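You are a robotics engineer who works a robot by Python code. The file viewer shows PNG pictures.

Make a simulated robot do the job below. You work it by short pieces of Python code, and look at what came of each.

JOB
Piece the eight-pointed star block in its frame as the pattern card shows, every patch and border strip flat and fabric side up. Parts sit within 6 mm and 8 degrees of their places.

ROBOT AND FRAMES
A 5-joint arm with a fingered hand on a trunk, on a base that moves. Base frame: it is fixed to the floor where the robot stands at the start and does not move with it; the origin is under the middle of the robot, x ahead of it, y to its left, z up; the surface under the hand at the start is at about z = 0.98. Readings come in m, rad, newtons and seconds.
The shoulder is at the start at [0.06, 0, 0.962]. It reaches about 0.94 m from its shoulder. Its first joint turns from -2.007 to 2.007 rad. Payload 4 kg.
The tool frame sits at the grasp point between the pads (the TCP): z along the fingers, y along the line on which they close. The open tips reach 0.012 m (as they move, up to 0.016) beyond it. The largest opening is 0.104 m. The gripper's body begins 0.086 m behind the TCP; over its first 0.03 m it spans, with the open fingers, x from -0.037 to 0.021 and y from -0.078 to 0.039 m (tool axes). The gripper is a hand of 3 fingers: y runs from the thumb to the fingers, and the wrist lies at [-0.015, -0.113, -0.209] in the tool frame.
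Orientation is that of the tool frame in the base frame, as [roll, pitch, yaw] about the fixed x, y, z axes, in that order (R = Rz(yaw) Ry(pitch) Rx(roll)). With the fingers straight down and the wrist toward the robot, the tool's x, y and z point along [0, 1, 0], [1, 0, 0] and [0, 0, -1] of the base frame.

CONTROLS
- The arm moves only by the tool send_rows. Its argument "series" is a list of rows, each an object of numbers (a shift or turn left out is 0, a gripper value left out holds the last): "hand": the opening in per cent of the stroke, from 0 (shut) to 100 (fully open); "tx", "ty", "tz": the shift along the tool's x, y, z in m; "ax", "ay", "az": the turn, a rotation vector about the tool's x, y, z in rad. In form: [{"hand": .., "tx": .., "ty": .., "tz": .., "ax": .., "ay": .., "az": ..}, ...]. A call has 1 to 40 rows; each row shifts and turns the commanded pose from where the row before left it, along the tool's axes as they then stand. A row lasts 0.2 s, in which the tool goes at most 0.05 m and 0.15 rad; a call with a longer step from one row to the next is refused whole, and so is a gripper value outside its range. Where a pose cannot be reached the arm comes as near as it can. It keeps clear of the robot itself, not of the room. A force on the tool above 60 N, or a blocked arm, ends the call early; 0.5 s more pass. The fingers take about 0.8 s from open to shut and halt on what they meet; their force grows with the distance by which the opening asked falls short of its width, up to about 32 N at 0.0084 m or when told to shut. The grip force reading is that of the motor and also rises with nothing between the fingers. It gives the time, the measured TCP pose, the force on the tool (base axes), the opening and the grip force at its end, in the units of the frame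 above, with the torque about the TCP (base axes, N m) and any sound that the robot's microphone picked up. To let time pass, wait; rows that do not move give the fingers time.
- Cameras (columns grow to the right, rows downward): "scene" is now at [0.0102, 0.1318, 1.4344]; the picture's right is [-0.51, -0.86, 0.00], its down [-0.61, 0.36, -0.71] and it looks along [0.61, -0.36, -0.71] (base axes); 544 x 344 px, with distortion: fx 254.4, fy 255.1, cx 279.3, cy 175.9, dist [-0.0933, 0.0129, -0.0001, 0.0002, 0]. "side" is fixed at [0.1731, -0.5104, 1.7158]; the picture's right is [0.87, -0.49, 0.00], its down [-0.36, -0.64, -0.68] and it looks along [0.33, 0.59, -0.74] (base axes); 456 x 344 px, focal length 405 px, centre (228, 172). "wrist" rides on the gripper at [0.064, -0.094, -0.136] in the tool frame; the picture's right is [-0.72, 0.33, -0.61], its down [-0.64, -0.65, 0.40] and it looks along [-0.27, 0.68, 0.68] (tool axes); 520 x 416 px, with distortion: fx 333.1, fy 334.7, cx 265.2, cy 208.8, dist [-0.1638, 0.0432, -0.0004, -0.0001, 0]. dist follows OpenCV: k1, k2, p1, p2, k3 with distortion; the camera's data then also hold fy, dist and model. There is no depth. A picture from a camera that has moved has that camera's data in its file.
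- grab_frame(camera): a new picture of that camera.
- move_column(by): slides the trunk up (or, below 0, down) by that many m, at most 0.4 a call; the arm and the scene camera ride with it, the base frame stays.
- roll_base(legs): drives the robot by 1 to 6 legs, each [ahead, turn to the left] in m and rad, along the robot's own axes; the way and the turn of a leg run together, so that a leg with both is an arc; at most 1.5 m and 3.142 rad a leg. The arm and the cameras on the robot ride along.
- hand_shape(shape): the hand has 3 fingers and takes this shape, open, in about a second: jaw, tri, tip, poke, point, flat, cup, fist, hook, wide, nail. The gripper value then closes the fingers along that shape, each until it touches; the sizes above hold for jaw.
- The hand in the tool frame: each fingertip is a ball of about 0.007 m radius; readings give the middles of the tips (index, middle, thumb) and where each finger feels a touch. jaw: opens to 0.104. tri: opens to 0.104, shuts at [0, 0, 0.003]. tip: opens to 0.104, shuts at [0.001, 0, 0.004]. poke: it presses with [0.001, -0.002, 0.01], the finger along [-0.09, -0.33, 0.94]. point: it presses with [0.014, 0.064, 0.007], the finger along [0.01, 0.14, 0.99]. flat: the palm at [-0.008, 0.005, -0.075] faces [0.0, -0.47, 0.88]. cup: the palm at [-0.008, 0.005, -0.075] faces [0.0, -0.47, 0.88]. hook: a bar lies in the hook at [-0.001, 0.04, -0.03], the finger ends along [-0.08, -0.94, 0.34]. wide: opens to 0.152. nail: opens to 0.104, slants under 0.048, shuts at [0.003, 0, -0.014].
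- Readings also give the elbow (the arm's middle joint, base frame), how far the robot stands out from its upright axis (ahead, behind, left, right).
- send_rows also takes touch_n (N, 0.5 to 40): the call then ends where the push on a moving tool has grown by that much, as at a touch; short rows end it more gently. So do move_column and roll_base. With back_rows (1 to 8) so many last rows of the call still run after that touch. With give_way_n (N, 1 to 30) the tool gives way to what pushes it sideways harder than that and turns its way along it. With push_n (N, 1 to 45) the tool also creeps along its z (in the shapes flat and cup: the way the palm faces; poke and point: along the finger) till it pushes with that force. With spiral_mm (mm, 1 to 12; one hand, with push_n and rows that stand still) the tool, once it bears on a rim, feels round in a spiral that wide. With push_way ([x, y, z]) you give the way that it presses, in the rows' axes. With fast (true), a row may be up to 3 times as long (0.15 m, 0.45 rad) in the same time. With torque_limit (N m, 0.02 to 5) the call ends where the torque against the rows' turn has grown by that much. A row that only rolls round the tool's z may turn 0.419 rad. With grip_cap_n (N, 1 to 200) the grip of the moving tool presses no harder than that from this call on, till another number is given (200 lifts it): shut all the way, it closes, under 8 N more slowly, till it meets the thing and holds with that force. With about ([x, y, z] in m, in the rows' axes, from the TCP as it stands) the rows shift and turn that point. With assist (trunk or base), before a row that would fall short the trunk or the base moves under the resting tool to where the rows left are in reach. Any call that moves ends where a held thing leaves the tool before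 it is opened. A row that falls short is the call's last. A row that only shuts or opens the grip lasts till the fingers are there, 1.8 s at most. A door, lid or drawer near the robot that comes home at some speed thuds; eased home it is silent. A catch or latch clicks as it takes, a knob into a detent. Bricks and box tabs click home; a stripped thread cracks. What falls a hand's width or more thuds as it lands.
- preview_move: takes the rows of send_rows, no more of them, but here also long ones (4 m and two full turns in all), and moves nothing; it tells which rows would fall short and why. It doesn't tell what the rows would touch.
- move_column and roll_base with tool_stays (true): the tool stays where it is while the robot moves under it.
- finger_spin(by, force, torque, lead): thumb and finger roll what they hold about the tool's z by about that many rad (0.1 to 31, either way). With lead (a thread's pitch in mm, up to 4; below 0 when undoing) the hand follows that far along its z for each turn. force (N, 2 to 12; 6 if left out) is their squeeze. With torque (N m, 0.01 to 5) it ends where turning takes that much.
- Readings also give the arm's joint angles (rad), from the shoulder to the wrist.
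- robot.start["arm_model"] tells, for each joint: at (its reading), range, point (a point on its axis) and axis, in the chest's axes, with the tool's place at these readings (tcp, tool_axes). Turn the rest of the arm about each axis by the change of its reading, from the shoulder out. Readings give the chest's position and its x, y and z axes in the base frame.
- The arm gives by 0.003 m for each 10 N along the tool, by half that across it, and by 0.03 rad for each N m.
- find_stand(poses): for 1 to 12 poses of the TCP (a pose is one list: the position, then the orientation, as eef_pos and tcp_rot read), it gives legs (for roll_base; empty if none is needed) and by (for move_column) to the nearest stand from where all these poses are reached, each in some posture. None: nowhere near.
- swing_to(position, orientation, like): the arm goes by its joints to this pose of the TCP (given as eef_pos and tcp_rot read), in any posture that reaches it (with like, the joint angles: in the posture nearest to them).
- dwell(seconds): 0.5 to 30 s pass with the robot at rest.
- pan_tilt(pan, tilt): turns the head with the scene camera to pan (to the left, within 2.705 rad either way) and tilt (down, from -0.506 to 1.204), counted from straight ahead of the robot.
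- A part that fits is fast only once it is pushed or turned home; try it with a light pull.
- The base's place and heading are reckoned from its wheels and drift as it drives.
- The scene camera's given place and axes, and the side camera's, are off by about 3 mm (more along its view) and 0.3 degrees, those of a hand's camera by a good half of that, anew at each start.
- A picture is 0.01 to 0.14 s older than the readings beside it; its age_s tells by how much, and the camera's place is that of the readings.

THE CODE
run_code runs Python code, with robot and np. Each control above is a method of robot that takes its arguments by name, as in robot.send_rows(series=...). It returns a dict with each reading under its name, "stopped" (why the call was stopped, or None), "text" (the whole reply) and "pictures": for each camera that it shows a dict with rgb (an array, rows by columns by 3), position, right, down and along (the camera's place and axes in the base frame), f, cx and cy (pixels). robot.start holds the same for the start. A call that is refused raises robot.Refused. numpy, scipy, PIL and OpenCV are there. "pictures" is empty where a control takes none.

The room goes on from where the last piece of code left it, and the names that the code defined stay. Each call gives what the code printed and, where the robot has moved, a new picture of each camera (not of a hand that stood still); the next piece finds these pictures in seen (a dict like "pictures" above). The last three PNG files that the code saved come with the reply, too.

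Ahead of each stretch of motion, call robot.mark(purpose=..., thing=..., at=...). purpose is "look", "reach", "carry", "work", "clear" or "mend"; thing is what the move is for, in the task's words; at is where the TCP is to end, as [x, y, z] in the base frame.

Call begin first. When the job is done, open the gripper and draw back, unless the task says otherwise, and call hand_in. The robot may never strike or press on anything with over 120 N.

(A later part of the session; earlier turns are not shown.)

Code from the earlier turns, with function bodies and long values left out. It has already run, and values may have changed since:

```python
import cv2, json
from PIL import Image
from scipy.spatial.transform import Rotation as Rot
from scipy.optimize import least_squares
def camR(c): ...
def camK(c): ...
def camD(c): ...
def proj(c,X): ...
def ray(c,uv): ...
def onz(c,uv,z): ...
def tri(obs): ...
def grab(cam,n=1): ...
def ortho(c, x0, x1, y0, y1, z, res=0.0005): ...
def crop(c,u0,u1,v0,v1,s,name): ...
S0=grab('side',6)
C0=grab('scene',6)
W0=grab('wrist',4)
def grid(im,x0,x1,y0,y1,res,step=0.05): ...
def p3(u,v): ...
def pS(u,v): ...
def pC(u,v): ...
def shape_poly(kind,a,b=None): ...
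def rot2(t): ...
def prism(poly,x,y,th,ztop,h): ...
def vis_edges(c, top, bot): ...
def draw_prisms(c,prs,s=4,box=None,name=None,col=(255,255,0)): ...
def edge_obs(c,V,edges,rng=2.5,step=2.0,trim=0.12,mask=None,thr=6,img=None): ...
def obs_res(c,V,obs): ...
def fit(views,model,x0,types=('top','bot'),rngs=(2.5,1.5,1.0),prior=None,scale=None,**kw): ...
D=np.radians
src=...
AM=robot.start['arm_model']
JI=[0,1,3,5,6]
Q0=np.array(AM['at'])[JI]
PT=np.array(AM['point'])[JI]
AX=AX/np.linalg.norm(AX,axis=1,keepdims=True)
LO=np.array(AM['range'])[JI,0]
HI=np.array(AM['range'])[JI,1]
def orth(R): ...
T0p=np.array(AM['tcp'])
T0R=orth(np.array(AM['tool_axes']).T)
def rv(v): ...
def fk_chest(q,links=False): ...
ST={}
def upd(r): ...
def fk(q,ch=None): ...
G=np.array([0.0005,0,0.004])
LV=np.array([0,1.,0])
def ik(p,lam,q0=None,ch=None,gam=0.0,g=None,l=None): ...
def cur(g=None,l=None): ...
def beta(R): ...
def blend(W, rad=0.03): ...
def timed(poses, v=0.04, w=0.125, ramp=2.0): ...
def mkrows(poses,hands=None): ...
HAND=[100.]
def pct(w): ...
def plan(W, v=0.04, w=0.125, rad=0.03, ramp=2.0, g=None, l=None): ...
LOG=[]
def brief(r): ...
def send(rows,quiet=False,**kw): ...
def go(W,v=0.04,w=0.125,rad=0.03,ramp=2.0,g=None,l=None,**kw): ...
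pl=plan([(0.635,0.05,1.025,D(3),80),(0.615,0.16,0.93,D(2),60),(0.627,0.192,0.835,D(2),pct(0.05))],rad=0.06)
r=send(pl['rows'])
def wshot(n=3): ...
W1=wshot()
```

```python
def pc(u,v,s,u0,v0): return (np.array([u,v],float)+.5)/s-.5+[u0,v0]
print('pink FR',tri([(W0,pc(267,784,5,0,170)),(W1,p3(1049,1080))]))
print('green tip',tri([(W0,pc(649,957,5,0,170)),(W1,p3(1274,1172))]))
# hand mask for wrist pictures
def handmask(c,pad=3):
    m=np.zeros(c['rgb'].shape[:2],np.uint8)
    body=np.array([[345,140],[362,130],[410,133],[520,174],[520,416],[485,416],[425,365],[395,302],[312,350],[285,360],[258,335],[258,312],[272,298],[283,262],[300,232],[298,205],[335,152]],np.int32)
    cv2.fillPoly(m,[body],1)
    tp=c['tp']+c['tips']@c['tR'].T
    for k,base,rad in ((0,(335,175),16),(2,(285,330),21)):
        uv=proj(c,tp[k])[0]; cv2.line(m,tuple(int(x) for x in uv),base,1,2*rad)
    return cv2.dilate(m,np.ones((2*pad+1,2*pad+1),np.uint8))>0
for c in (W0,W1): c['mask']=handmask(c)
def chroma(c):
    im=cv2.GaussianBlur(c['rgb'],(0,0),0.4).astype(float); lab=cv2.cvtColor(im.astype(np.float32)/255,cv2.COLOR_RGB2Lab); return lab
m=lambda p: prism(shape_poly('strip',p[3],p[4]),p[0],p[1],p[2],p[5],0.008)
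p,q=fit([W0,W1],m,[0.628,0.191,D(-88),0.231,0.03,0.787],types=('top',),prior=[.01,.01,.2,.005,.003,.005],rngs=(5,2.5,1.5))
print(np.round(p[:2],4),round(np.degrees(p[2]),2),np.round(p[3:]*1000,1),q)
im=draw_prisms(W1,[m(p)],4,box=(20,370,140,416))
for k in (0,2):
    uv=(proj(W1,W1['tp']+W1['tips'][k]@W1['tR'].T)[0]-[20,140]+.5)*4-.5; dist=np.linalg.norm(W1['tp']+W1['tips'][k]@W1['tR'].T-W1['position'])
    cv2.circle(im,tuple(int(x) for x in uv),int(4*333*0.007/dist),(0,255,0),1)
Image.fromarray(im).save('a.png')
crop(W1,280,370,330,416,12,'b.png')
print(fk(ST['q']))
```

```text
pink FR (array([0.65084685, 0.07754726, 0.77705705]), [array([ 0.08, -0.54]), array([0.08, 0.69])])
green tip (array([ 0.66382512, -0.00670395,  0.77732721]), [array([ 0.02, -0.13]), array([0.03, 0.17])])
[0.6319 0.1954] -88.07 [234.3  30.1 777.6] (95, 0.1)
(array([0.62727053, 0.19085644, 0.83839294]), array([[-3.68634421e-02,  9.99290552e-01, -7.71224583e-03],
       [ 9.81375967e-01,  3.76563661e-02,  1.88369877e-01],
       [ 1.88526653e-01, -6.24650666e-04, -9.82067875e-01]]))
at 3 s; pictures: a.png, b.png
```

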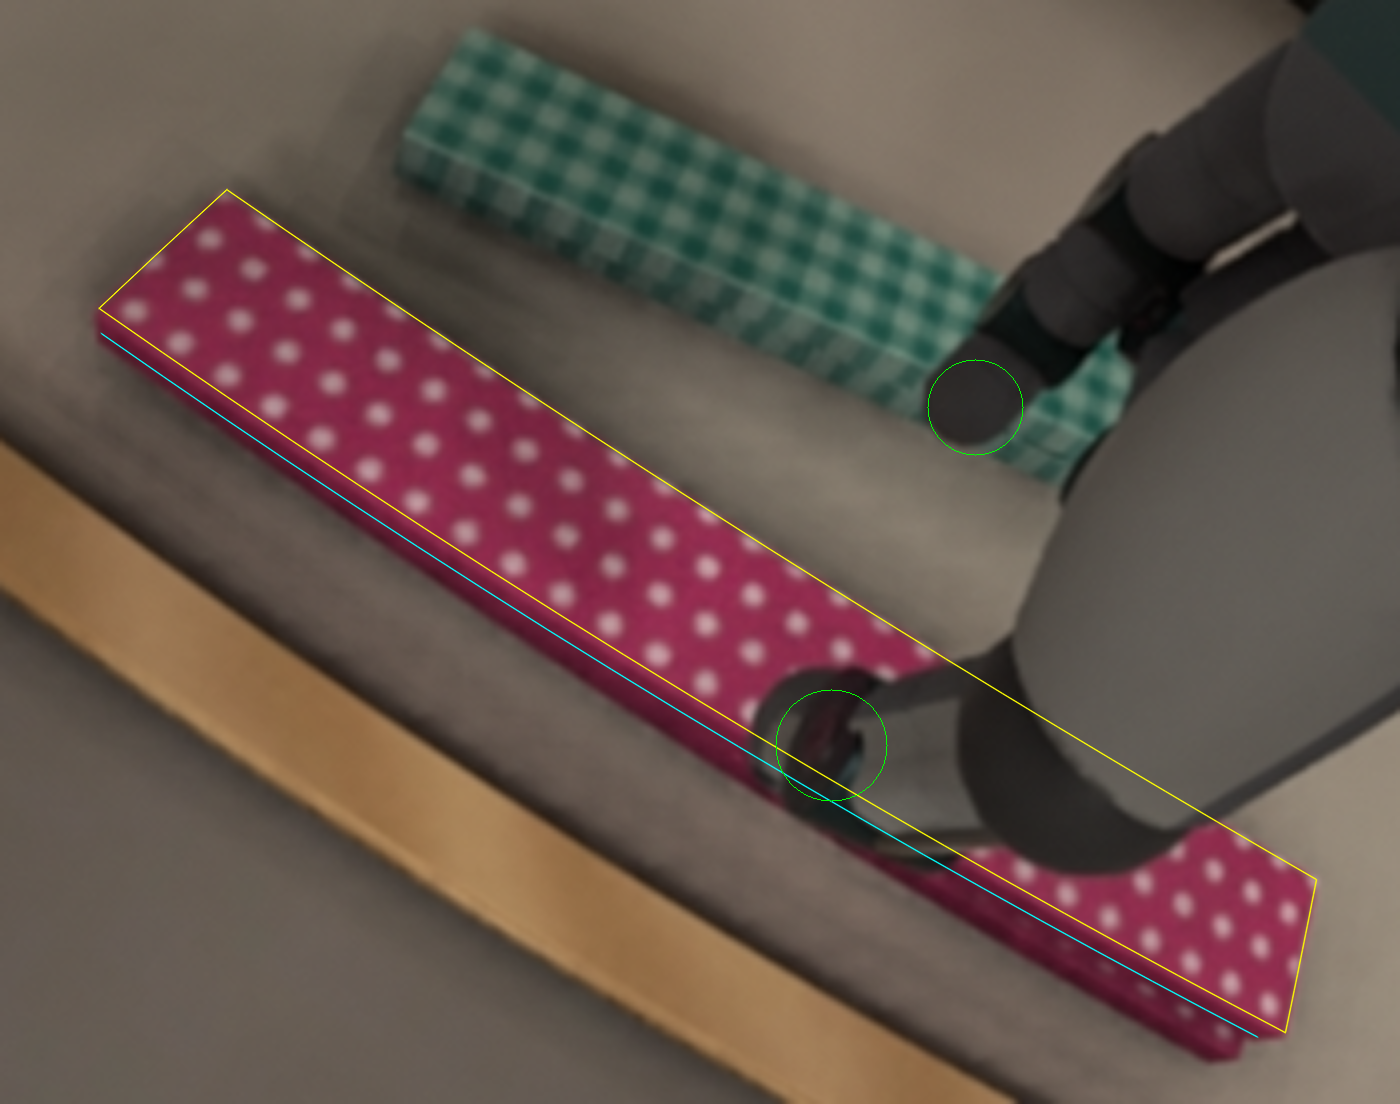

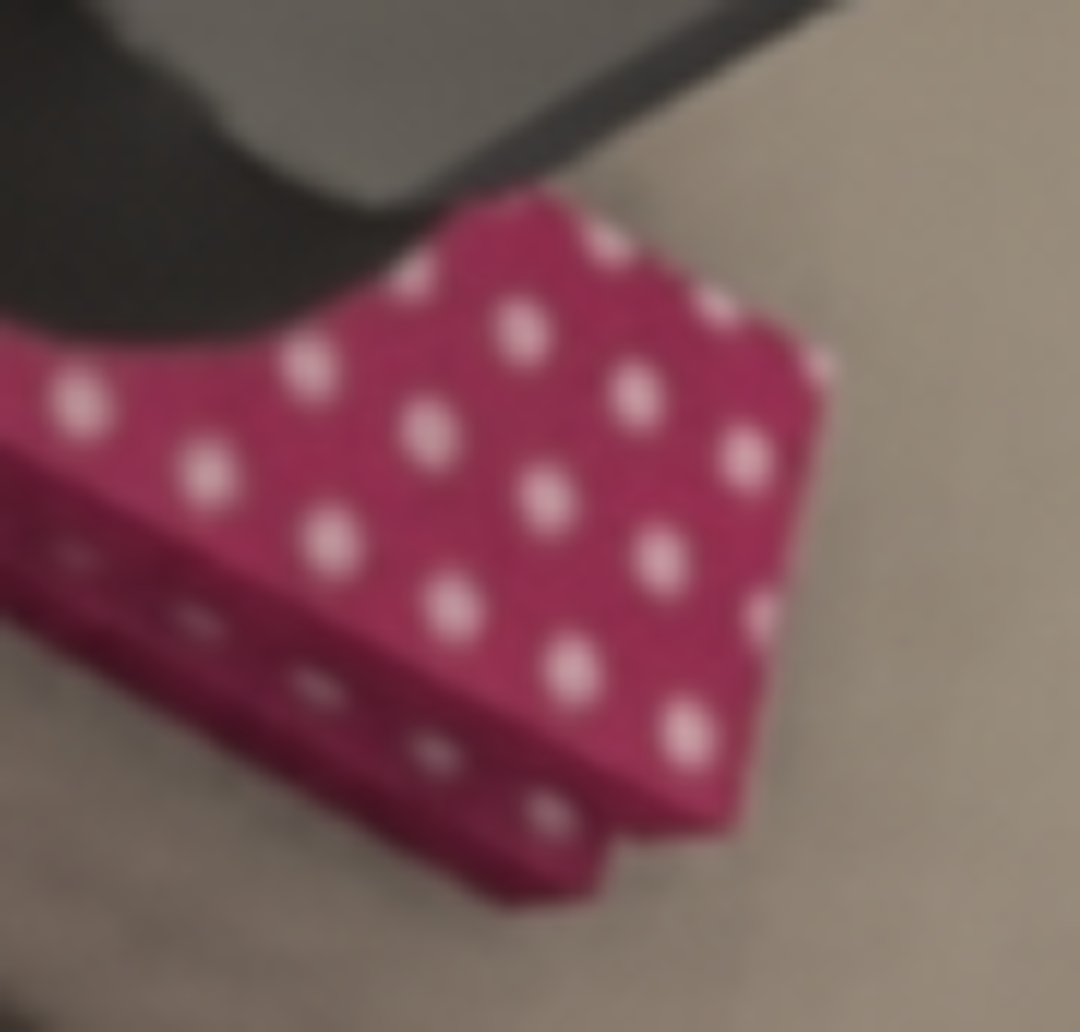

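```python
G=np.array([0.001,-0.0012,0.0035])
r=go([(0.6305,0.193,0.787,D(2),55)],v=0.025)
W2=wshot(); W2['mask']=handmask(W2)
c=W2; print(c['tR'].T@(c['position']-c['tp']),(camR(c)@c['tR']).round(4).tolist()); print(fk(ST['q'])[0],ST['p'])
for vs in ([W1,W2],[W0,W2],[W0,W1,W2]):
    p,q=fit(vs,m,[0.6319,0.1954,D(-88.07),0.2343,0.03,0.7776],types=('top',),prior=[.01,.01,.2,.005,.003,.005],rngs=(4,2.5,1.5))
    print(np.round(p[:2],4),round(np.degrees(p[2]),2),np.round(p[3:]*1000,1),q)
def tipsdraw(im,c,s,box):
    for k,rr in ((0,0.0063),(2,0.0078)):
        X=c['tp']+c['tips'][k]@c['tR'].T
        uv=(proj(c,X)[0]-[box[0],box[2]]+.5)*s-.5; dist=np.linalg.norm(X-c['position'])
        cv2.circle(im,tuple(int(x) for x in uv),int(s*333*rr/dist),(0,255,0),1)
    return im
box=(0,450,80,416); Image.fromarray(tipsdraw(draw_prisms(W2,[m(p)],3,box=box),W2,3,box)).save('a.png')
```

```text
t=4.7 stop=None G=[0.6309 0.195  0.7855] lam=2.08 gam=-0.03 beta=10.9 F=[0.2, -0.3, 0.1] gap=0.0557 gf=0.1 idx=[-0.0004  0.0355  0.0042] th=[ 0.0001 -0.0356  0.0033] chestz=0.9626
    {"joints allow a turn about the tool's z of": [0.0, 0.0]}
[ 0.06233672 -0.09506691 -0.13659464] [[-0.7187, 0.3275, -0.6134], [-0.6418, -0.6519, 0.4039], [-0.2676, 0.6839, 0.6787]]
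[0.63179098 0.19225648 0.79005809] [0.6322 0.1934 0.7887]
[0.6366 0.1944] -88.09 [244.2  30.1 769. ] (140, 0.16)
[0.6318 0.1947] -87.88 [235.8  30.  776.4] (98, 0.12)
[0.6335 0.1956] -88.55 [237.4  30.1 773.3] (164, 0.36)
at 5 s; pictures: scene, wrist, side, a.png
```

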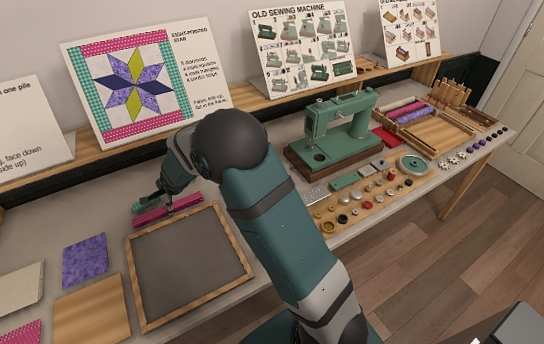

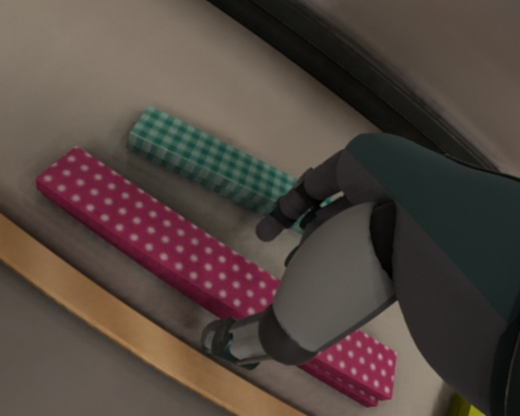

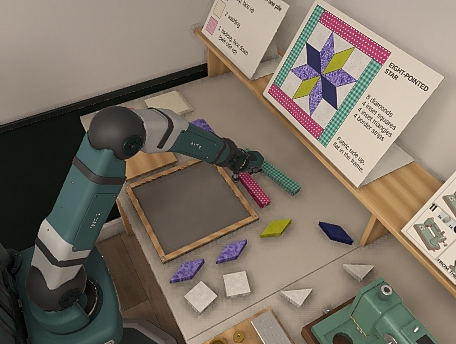

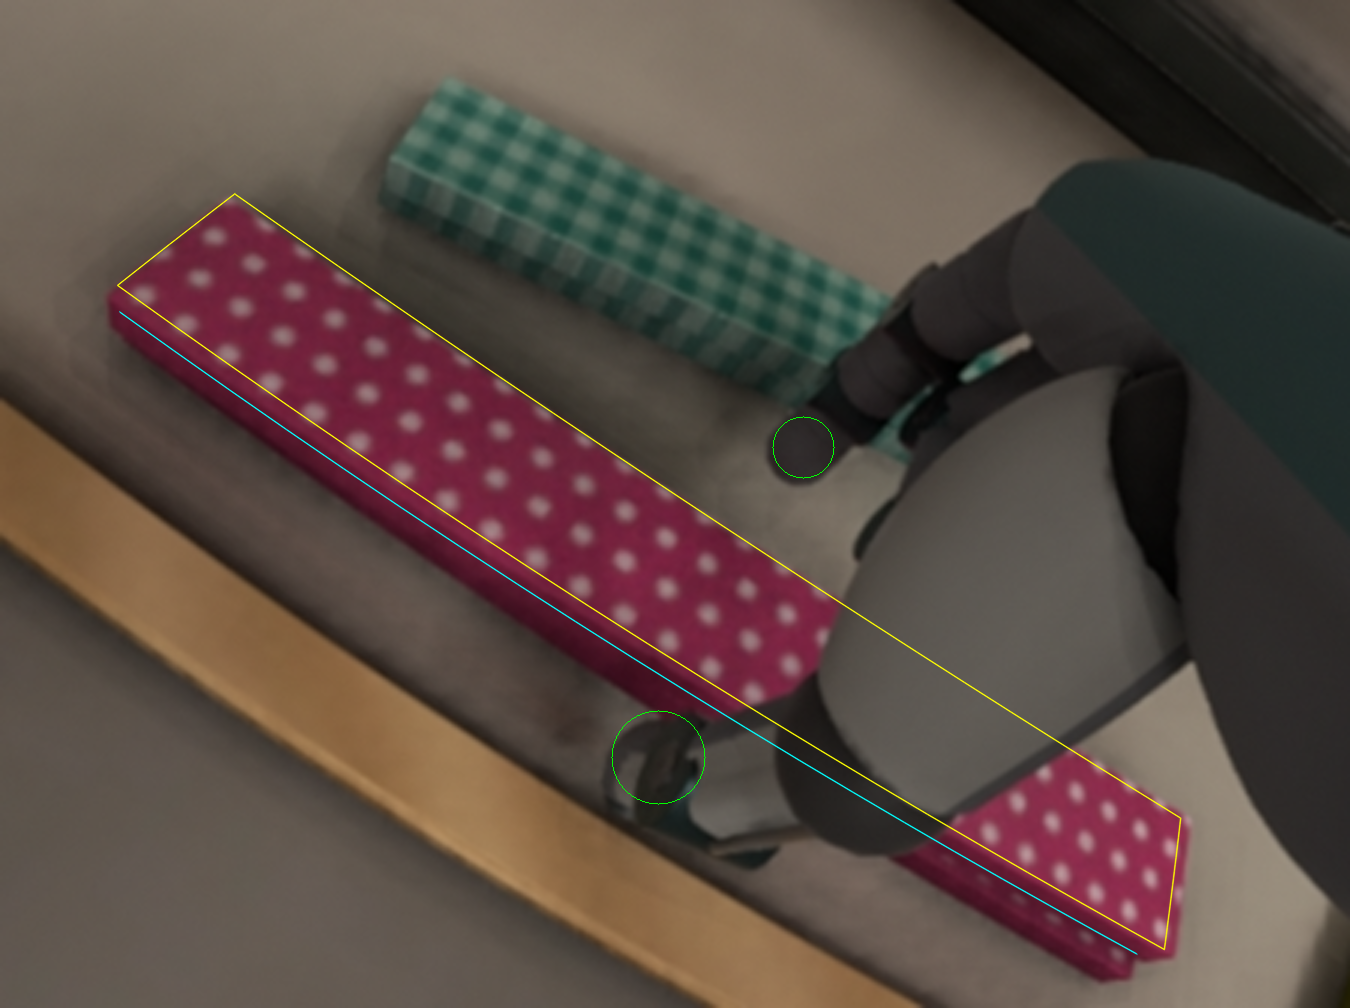

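```python
def applyrows(T,rows):
    p,R=T
    for r_ in rows:
        p=p+R@np.array([r_.get(k,0) for k in('tx','ty','tz')]); R=R@rv([r_.get(k,0) for k in('ax','ay','az')])
    return p,R
def rvec(R): return Rot.from_matrix(R).as_rotvec()
CT_p=np.array([0.0637,-0.0942,-0.1357]); CT_R=orth(np.mean([camR(c)@c['tR'] for c in (W0,W1,W2)],0))
def tool_from_cam(c):
    R=camR(c).T@CT_R; return c['position']-R@CT_p,R
T_0=(np.array([0.6833,0.0179,1.0202]),T0R)
T_1=applyrows(T_0,pl['rows'])
qt,_=ik(np.array([0.6305,0.193,0.787]),D(2)); pt,Rt=fk(qt)
T_2=(T_1[0]+T_1[1]@W1['tR'].T@(pt-W1['tp']),T_1[1]@W1['tR'].T@Rt)
qs=[np.array(robot.start['joint angles'])[JI],np.array([-0.283,0.464,1.836,0.173,0.309]),ST['q']]
for T,c,q_ in zip((T_0,T_1,T_2),(W0,W1,W2),qs):
    for nm,(p_,R_) in (('eef',(c['tp'],c['tR'])),('fk',fk(q_)),('cam',tool_from_cam(c))):
        print(nm,np.round((p_-T[0])*1000,1),np.round(rvec(R_@T[1].T)*1000,1),end=' | ')
    print()
for c in (W1,W2):
    m2=lambda p: prism(shape_poly('strip',0.234,p[4]),p[0],p[1],p[2],p[3],0.008)
    p,q=fit([c],m2,[0.6319,0.1954,D(-88.07),0.7776,0.029],types=('top','inner'),prior=[.01,.01,.2,.005,.003],rngs=(4,2.5,1.5),thr=3)
    print(np.round(p[:2],4),round(np.degrees(p[2]),2),np.round(p[3:]*1000,1),q)
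box=(0,450,80,416); Image.fromarray(tipsdraw(draw_prisms(W2,[m2(p)],3,box=box),W2,3,box)).save('a.png')
```

```text
eef [-0.1 -0.1  0.1] [-1.3  0.7 -0.4] | fk [-0.1  0.3 -0.7] [-0.5  2.2  1. ] | cam [-0.4 -0.6 -1.6] [-0.2 -0.1 -1.1] | 
eef [-0.1 -0.9 -0.7] [-2.1  1.2  1. ] | fk [ 0.1 -0.2 -0.5] [-3.5  1.1  2.4] | cam [ 0.4  0.  -1.4] [-3.7  0.5  0.8] | 
eef [ 0.3  1.  -2.3] [-2.1  1.8  2.4] | fk [-0.1 -0.1 -0.9] [-2.5  3.   2.2] | cam [-0.7 -0.3 -1.8] [-1.7  3.1  3.5] | 
[0.6326 0.1955] -88.02 [777.8  28.6] (110, 0.11)
[0.6315 0.1949] -88.05 [777.6  28.5] (104, 0.14)
at 5 s; pictures: a.png
```

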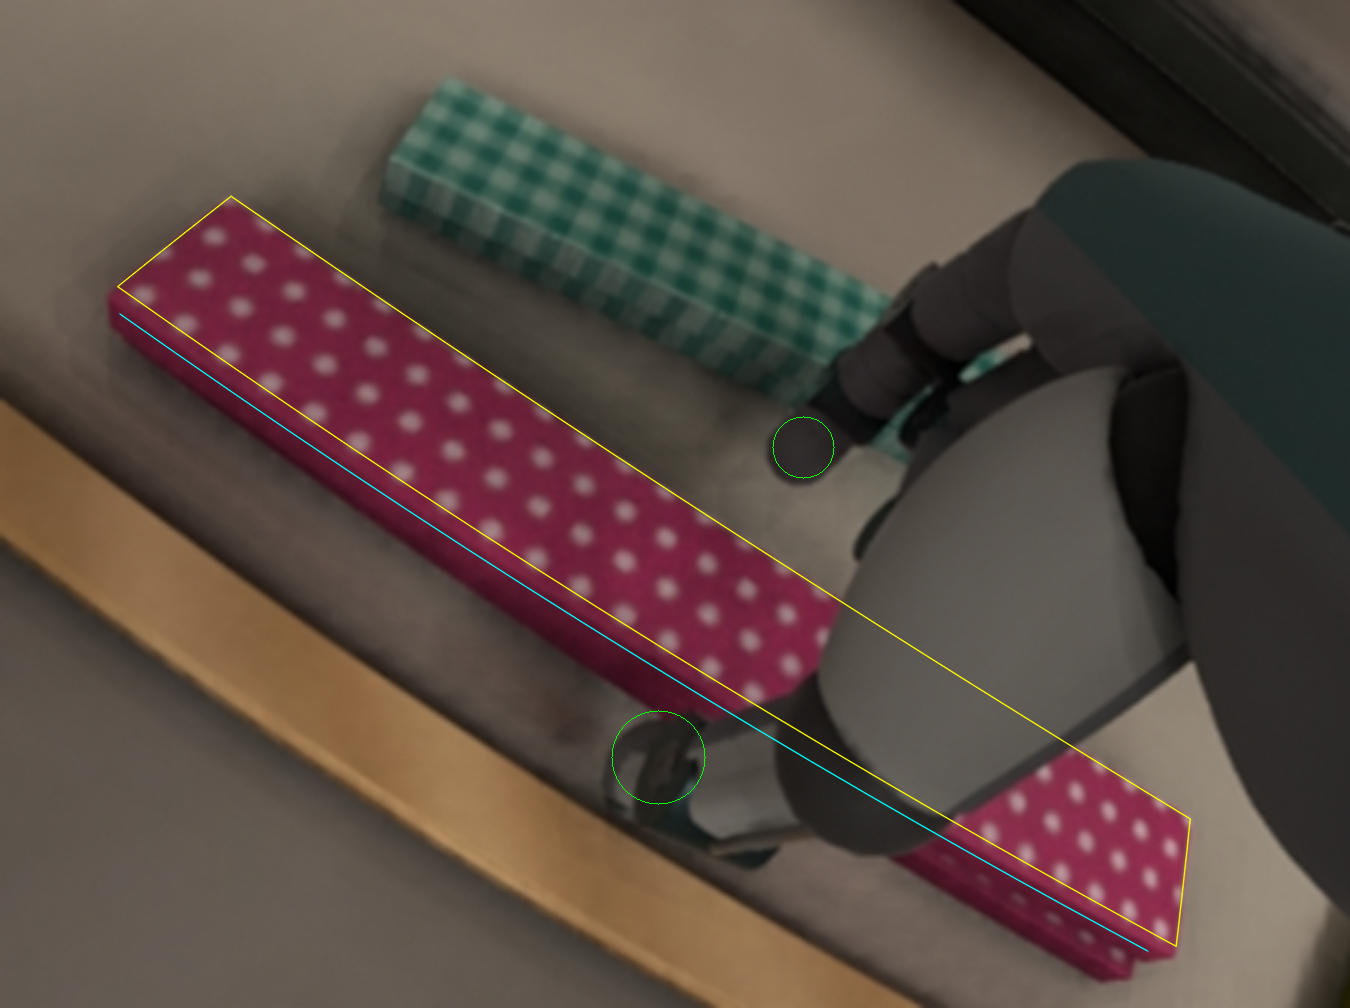

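```python
HIST=[]
def fuse(r):
    upd(r); c=r['pictures'].get('wrist') if r.get('pictures') else None
    if c is None: c=robot.grab_frame(camera='wrist')['pictures']['wrist']
    est=[(ST['p'],ST['R']),fk(ST['q']),tool_from_cam(c)]; w=np.array([.25,.33,.42])
    HIST.append(dict(eef=est[0],fk=est[1],cam=est[2],c={k:v for k,v in c.items() if k!='rgb'},tips=ST['tips'].copy(),gap=r['finger_gap'],q=ST['q'].copy()))
    ST['p']=sum(a*e[0] for a,e in zip(w,est)); ST['R']=orth(sum(a*e[1] for a,e in zip(w,est))); return r
def setcam(c,p,R):
    c['position']=p+R@CT_p; M=CT_R@R.T; c['right'],c['down'],c['along']=M; c['tp']=p.copy(); c['tR']=R.copy(); return c
SHOTS=[]
def wshot(n=3):
    c=grab('wrist',n); setcam(c,ST['p'],ST['R']); c['tips']=ST['tips'].copy(); c['mask']=handmask(c); c['gap']=ST['r']['finger_gap']; SHOTS.append(c); return c
def brief(r):
    c=cur(); tp=ST['tips']
    print(f"t={r['t']} stop={r['stopped']} G={np.round(c[:3],4)} lam={np.degrees(c[3]):.2f} gam={np.degrees(c[4]):.2f} beta={beta(ST['R']):.1f} F={r['force']} gap={r['finger_gap']} gf={r['gripper_force']} idx={tp[0]} th={tp[2]} chestz={ST['cp'][2]}")
    known={"joints allow a turn about the tool's z of",'stopped','text','t','eef_pos','tcp_rot','force','wrist_torque','finger_gap','gripper_force','shape','fingertips','joint angles','elbow','trunk travel left (down, up)','robot x, y, heading','stands out','chest position','chest axes','head pan, tilt','pictures'}
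    ex={k:v for k,v in r.items() if k not in known}
    if ex: print('   ',ex)
def send(rows,quiet=False,**kw):
    for i in range(0,len(rows),40):
        r=robot.send_rows(series=rows[i:i+40],**kw); LOG.append(r['text'])
        if r['stopped']: break
    fuse(r)
    for x in rows:
        if 'hand' in x: HAND[0]=x['hand']
    if not quiet or r['stopped']: brief(r)
    return r
fuse(ST['r'])
pl=plan([(0.632,0.1952,0.7777,D(2),47)],v=0.01)
r=send(pl['rows']+[{'hand':0}],grip_cap_n=5)
W3=wshot()
p,q=fit([W3],m2,[0.6319,0.1954,D(-88.07),0.7776,0.029],types=('top','inner'),prior=[.01,.01,.2,.005,.003],rngs=(5,2.5,1.5),thr=3)
print(np.round(p[:2],4),round(np.degrees(p[2]),2),np.round(p[3:]*1000,1),q)
box=(0,450,80,416); Image.fromarray(tipsdraw(draw_prisms(W3,[m2(p)],3,box=box),W3,3,box)).save('a.png')
```

```text
t=7.0 stop=None G=[0.6325 0.1942 0.7799] lam=1.86 gam=0.18 beta=11.2 F=[0.4, 0.5, 0.9] gap=0.0259 gf=4.8 idx=[0.0003 0.0204 0.0043] th=[-0.0001 -0.0218  0.0026] chestz=0.9626
    {'touch': [[0.0005, 0.0155, 0.0029], None, [-0.0001, -0.0157, 0.0029]]}
[0.6338 0.1944] -87.03 [778.6  31.1] (107, 0.1)
at 7 s; pictures: scene, wrist, side, a.png
```

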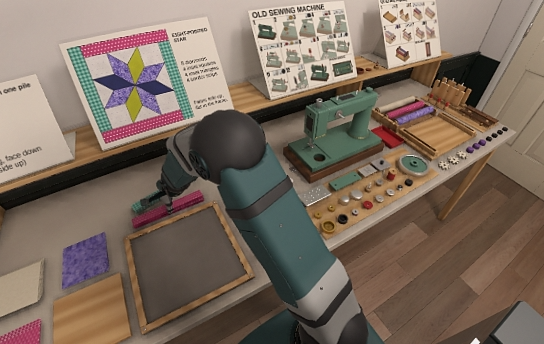

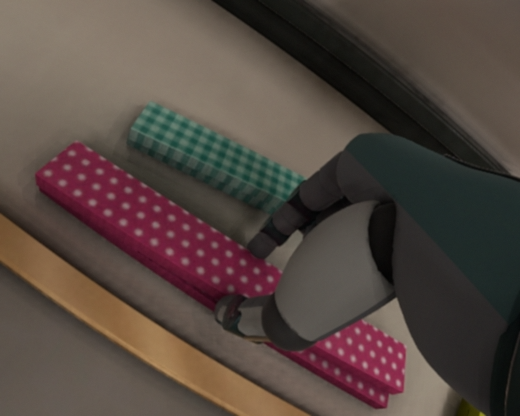

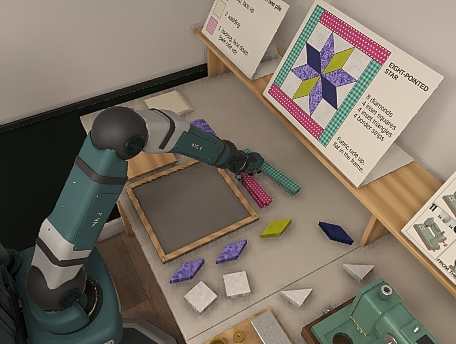

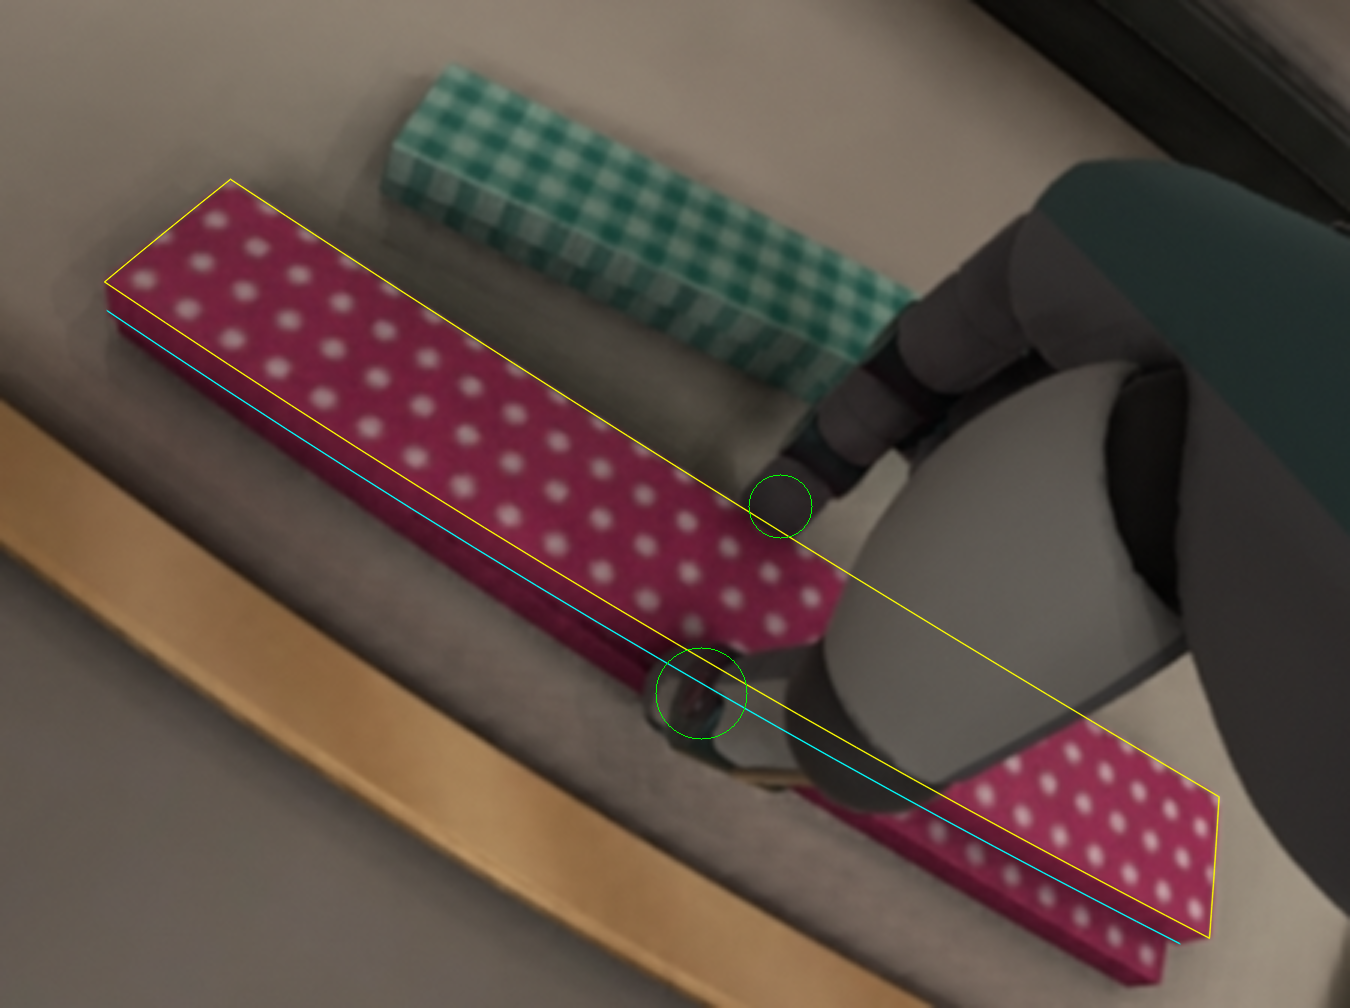

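```python
robot.mark(purpose='carry',thing='pink border strip',at=[0.553,0.178,0.776])
r=go([(0.6325,0.1942,0.805,D(1.8)),(0.548,0.18,0.805,D(-1)),(0.548,0.18,0.795,D(-1))],v=0.025,rad=0.015)
W4=wshot()
crop(W4,0,520,60,416,3,'a.png')
```

```text
t=8.9 stop=None G=[0.5483 0.1798 0.7934] lam=-0.87 gam=0.00 beta=14.1 F=[0.1, 0.1, 0.0] gap=0.0247 gf=4.6 idx=[0.0003 0.0204 0.0043] th=[-0.0001 -0.0218  0.0026] chestz=0.9626
    {'touch': [[-0.0001, 0.0147, 0.0028], None, [-0.0005, -0.016, 0.0026]]}
at 9 s; pictures: scene, wrist, side, a.png
```

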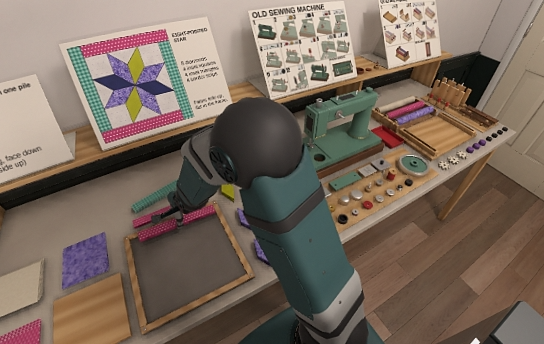

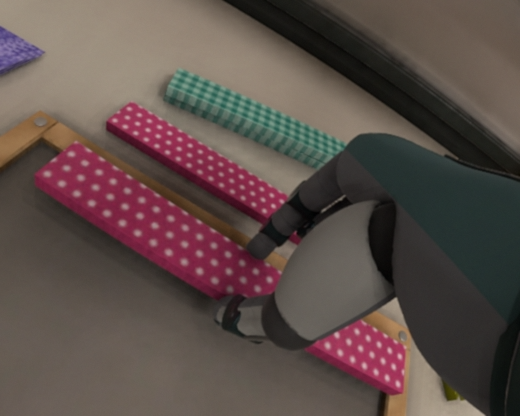

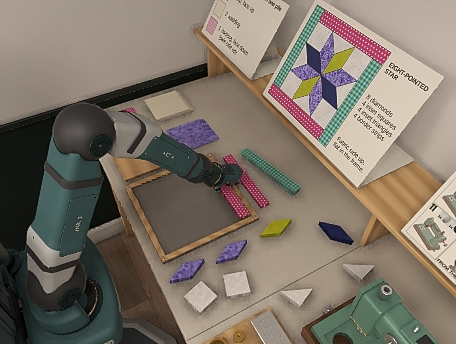

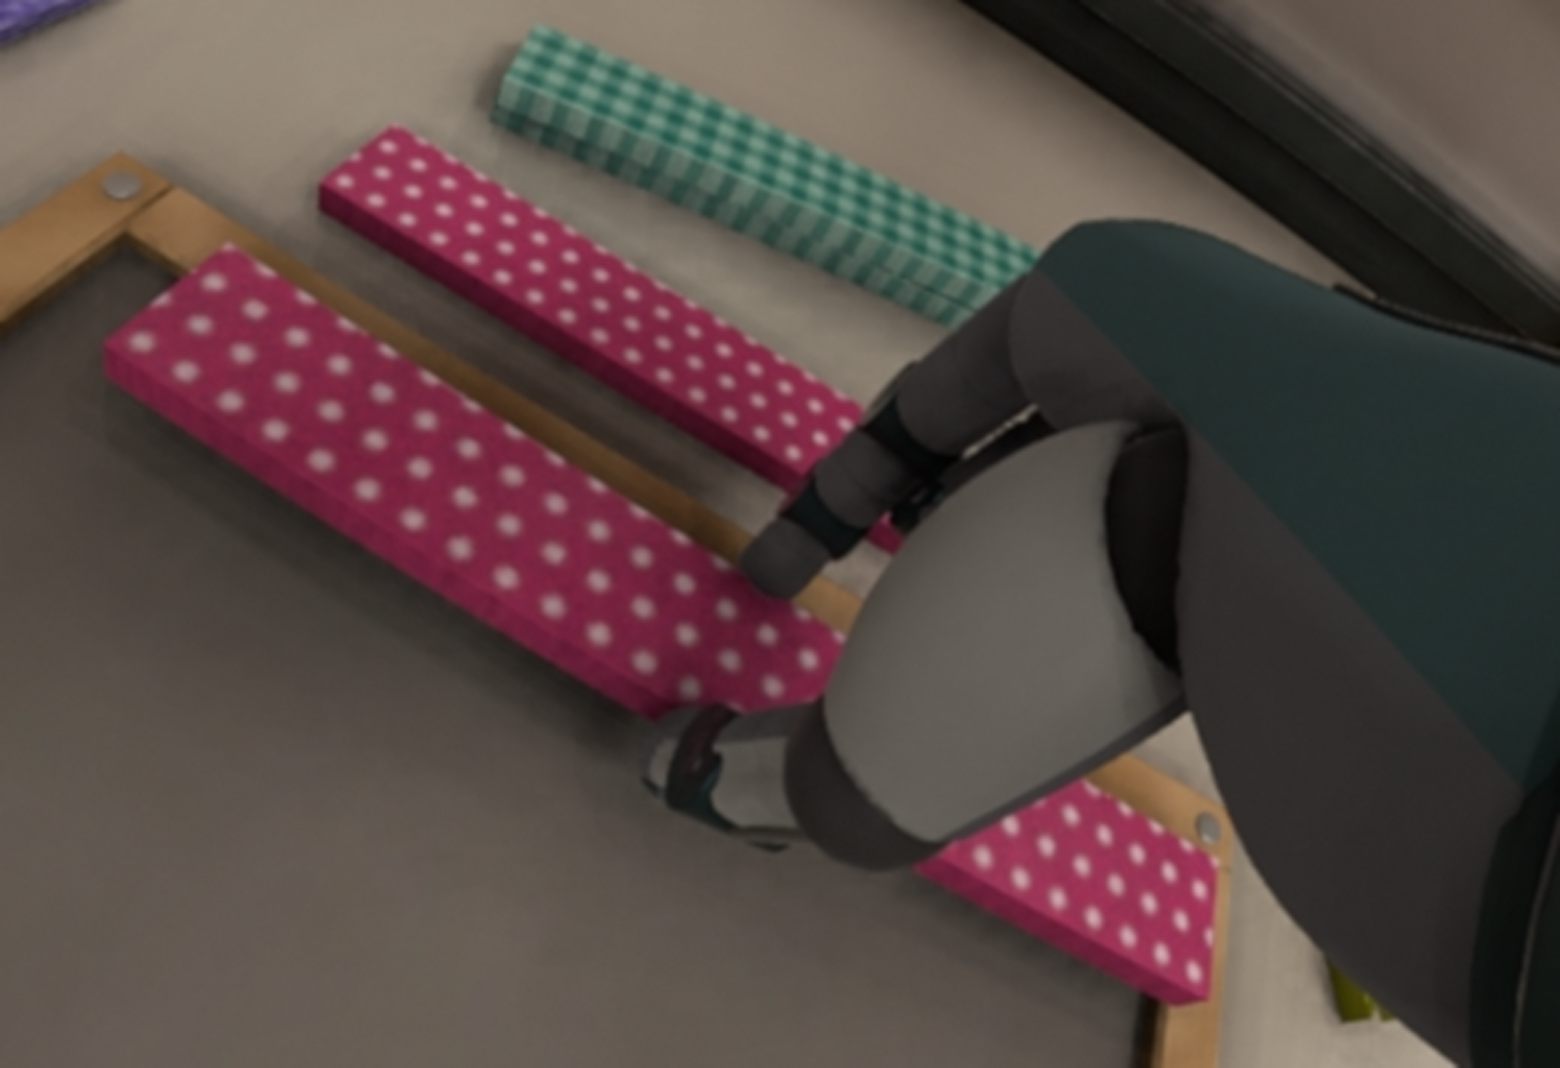

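```python
for c,T in ((W0,None),(W1,None),(W2,None)):
    pass
for c,q_ in zip((W0,W1,W2),qs):
    if 'fused' not in c:
        est=[(c['tp'],c['tR']),fk(q_),tool_from_cam(c)]; w=[.25,.33,.42]
        setcam(c,sum(a*e[0] for a,e in zip(w,est)),orth(sum(a*e[1] for a,e in zip(w,est)))); c['fused']=1
print('screw FR',tri([(W0,pc(124,1182,5,0,170)),(W4,pc(1208,828,3,0,60))]))
print('outer corner FR',tri([(W0,pc(193,1164,5,0,170)),(W4,pc(1228,808,3,0,60))]))
a=crop(W4,0,90,95,185,10,'a.png'); b=crop(W4,340,430,326,416,10,'a.png')
Image.fromarray(np.hstack([a,b])).save('a.png')
for z in (0.768,0.772,0.776):
    print(z,onz(W4,[pc(122,183,3,0,60),pc(1208,828,3,0,60)],z).round(4).tolist())
box=(0.44,0.70,0.0,0.38)
Image.fromarray(np.vstack([grid(ortho(c,*box,0.772,0.0004),*box,0.0004) for c in (W1,W4)])).save('b.png')
```

```text
screw FR (array([0.58103998, 0.05413403, 0.77212623]), [array([-0.01, -0.2 ]), array([0.12, 0.22])])
outer corner FR (array([0.58950773, 0.04645763, 0.77100775]), [array([-0.12, -1.22]), array([0.74, 1.33])])
0.768 [[0.5845, 0.3428, 0.768], [0.5842, 0.0506, 0.768]]
0.772 [[0.5816, 0.3397, 0.772], [0.5813, 0.0541, 0.772]]
0.776 [[0.5787, 0.3366, 0.776], [0.5783, 0.0577, 0.776]]
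at 9 s; pictures: a.png, b.png
```

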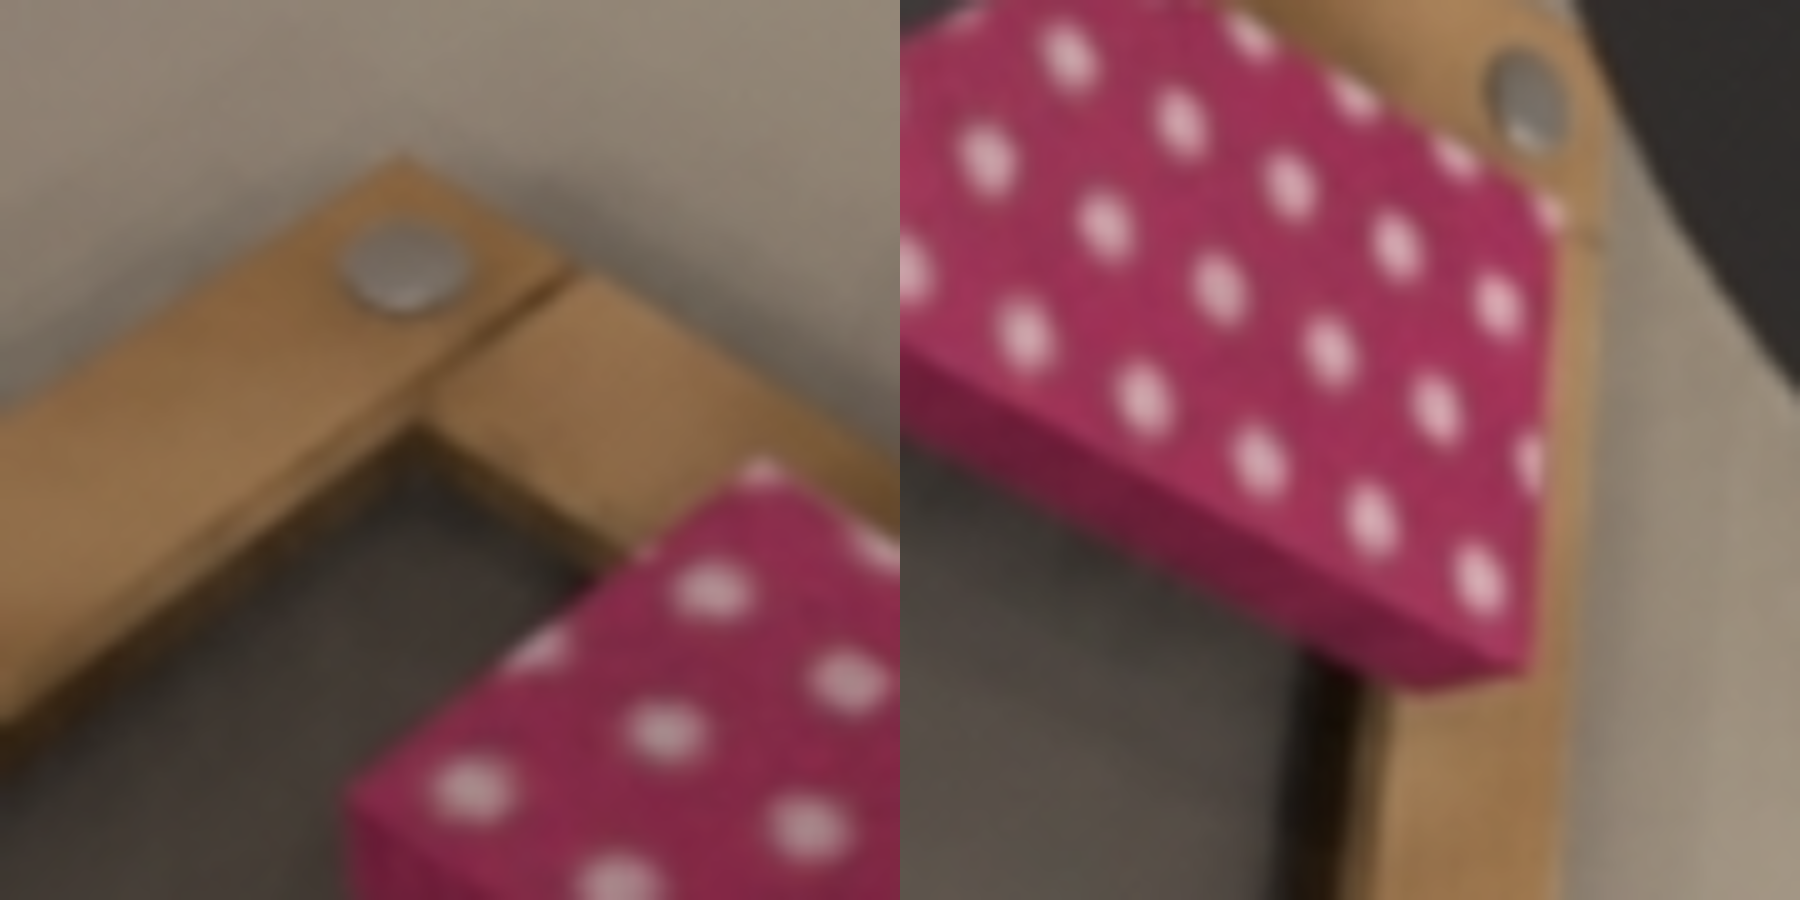

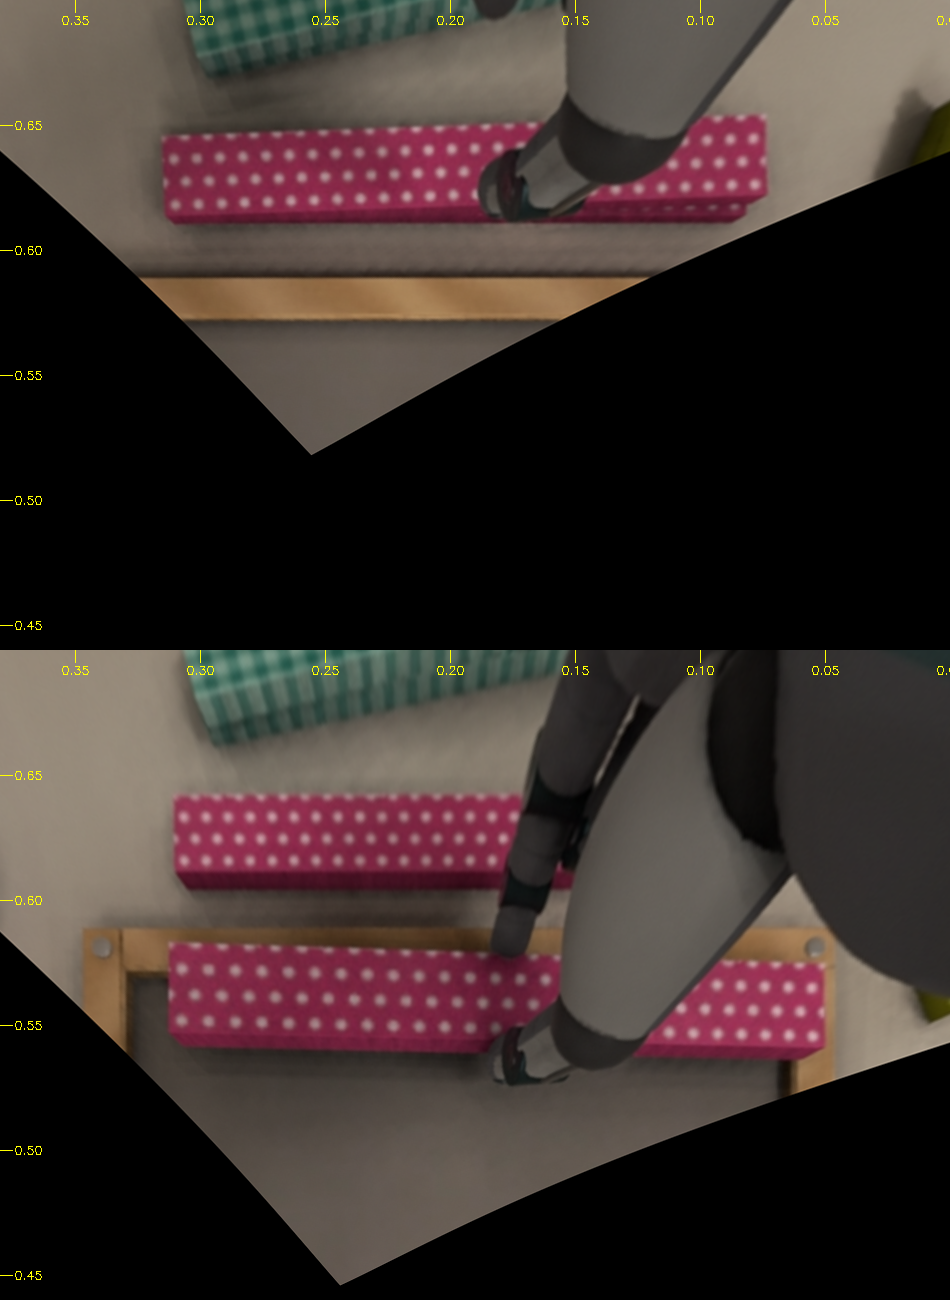

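```python
def body(poly,p,R,h):
    top=np.c_[poly,np.zeros(len(poly))]; bot=top-[0,0,h]; return top@R.T+p,bot@R.T+p
def Rz(t): return rv([0,0,t])
def m6(poly,h=None):
    return lambda x: body(poly,x[:3],rv([x[4],x[5],0])@Rz(x[3]),x[6] if h is None else h)
STRIP=shape_poly('strip',0.2336,0.0286)
mm=m6(STRIP)
x,q=fit([W4],mm,[0.549,0.18,0.7935,D(-90),D(3),0,0.008],types=('top','bot'),prior=[.01,.01,.01,.2,.2,.02,.002],rngs=(7,4,2.5,1.5),thr=3)
print(x[:3].round(4),np.degrees(x[3:6]).round(2),x[6].round(4),q)
x,q=fit([W4],mm,x,types=('top','bot','inner'),prior=[.01,.01,.01,.2,.2,.1,.002],rngs=(2.5,1.5,1),thr=1.5)
print(x[:3].round(4),np.degrees(x[3:6]).round(2),x[6].round(4),q)
xs4=x
# lower strip and teal stack
ml=lambda p: prism(STRIP,p[0],p[1],p[2],p[3],p[4])
pl2,q=fit([W4],ml,[0.628,0.194,D(-90),0.770,0.008],types=('top','bot','inner'),prior=[.01,.01,.2,.005,.003],rngs=(4,2.5,1.5),thr=2); print(pl2.round(4),np.degrees(pl2[2]),q)
def frame_lines(F,zt,zf):
    cx,cy,th,S=F; L=[]
    for s_,z in ((S/2,zt),(S/2,zf),(S/2+0.016,zt)):
        p=np.array([[1,1],[-1,1],[-1,-1],[1,-1],[1,1]])*s_@rot2(th).T+[cx,cy]; L+=[(np.r_[p[i],z],np.r_[p[i+1],z]) for i in range(4)]
    return L
def drawlines(im,c,L,s,box,col=(0,255,0)):
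    for a,b in L:
        X=a+np.linspace(0,1,60)[:,None]*(b-a); Y=(X-c['position'])@camR(c).T; ok=(Y[:,2]>0.02)&((Y[:,0]**2+Y[:,1]**2)<1.6*Y[:,2]**2)
        if ok.sum()<2: continue
        pts=(proj(c,X[ok])-[box[0],box[2]]+.5)*s-.5
        cv2.polylines(im,[np.round(pts*16).astype(np.int32)],False,col,1,cv2.LINE_AA,4)
    return im
FR=[0.4387,0.1969,0.0,0.2692]
box=(0,430,80,416); Image.fromarray(drawlines(draw_prisms(W4,[mm(x),ml(pl2)],4,box=box),W4,frame_lines(FR,0.7712,0.765),4,box)).save('a.png')
```

```text
[0.5506 0.1805 0.792 ] [-89.89   2.68   1.  ] 0.0145 (106, 0.06)
[0.5505 0.1804 0.792 ] [-89.85   2.78   0.98] 0.0144 (142, 0.07)
[ 0.6234  0.192  -1.5694  0.775   0.0087] -89.92030209426967 (118, 0.12)
at 9 s; pictures: a.png
```

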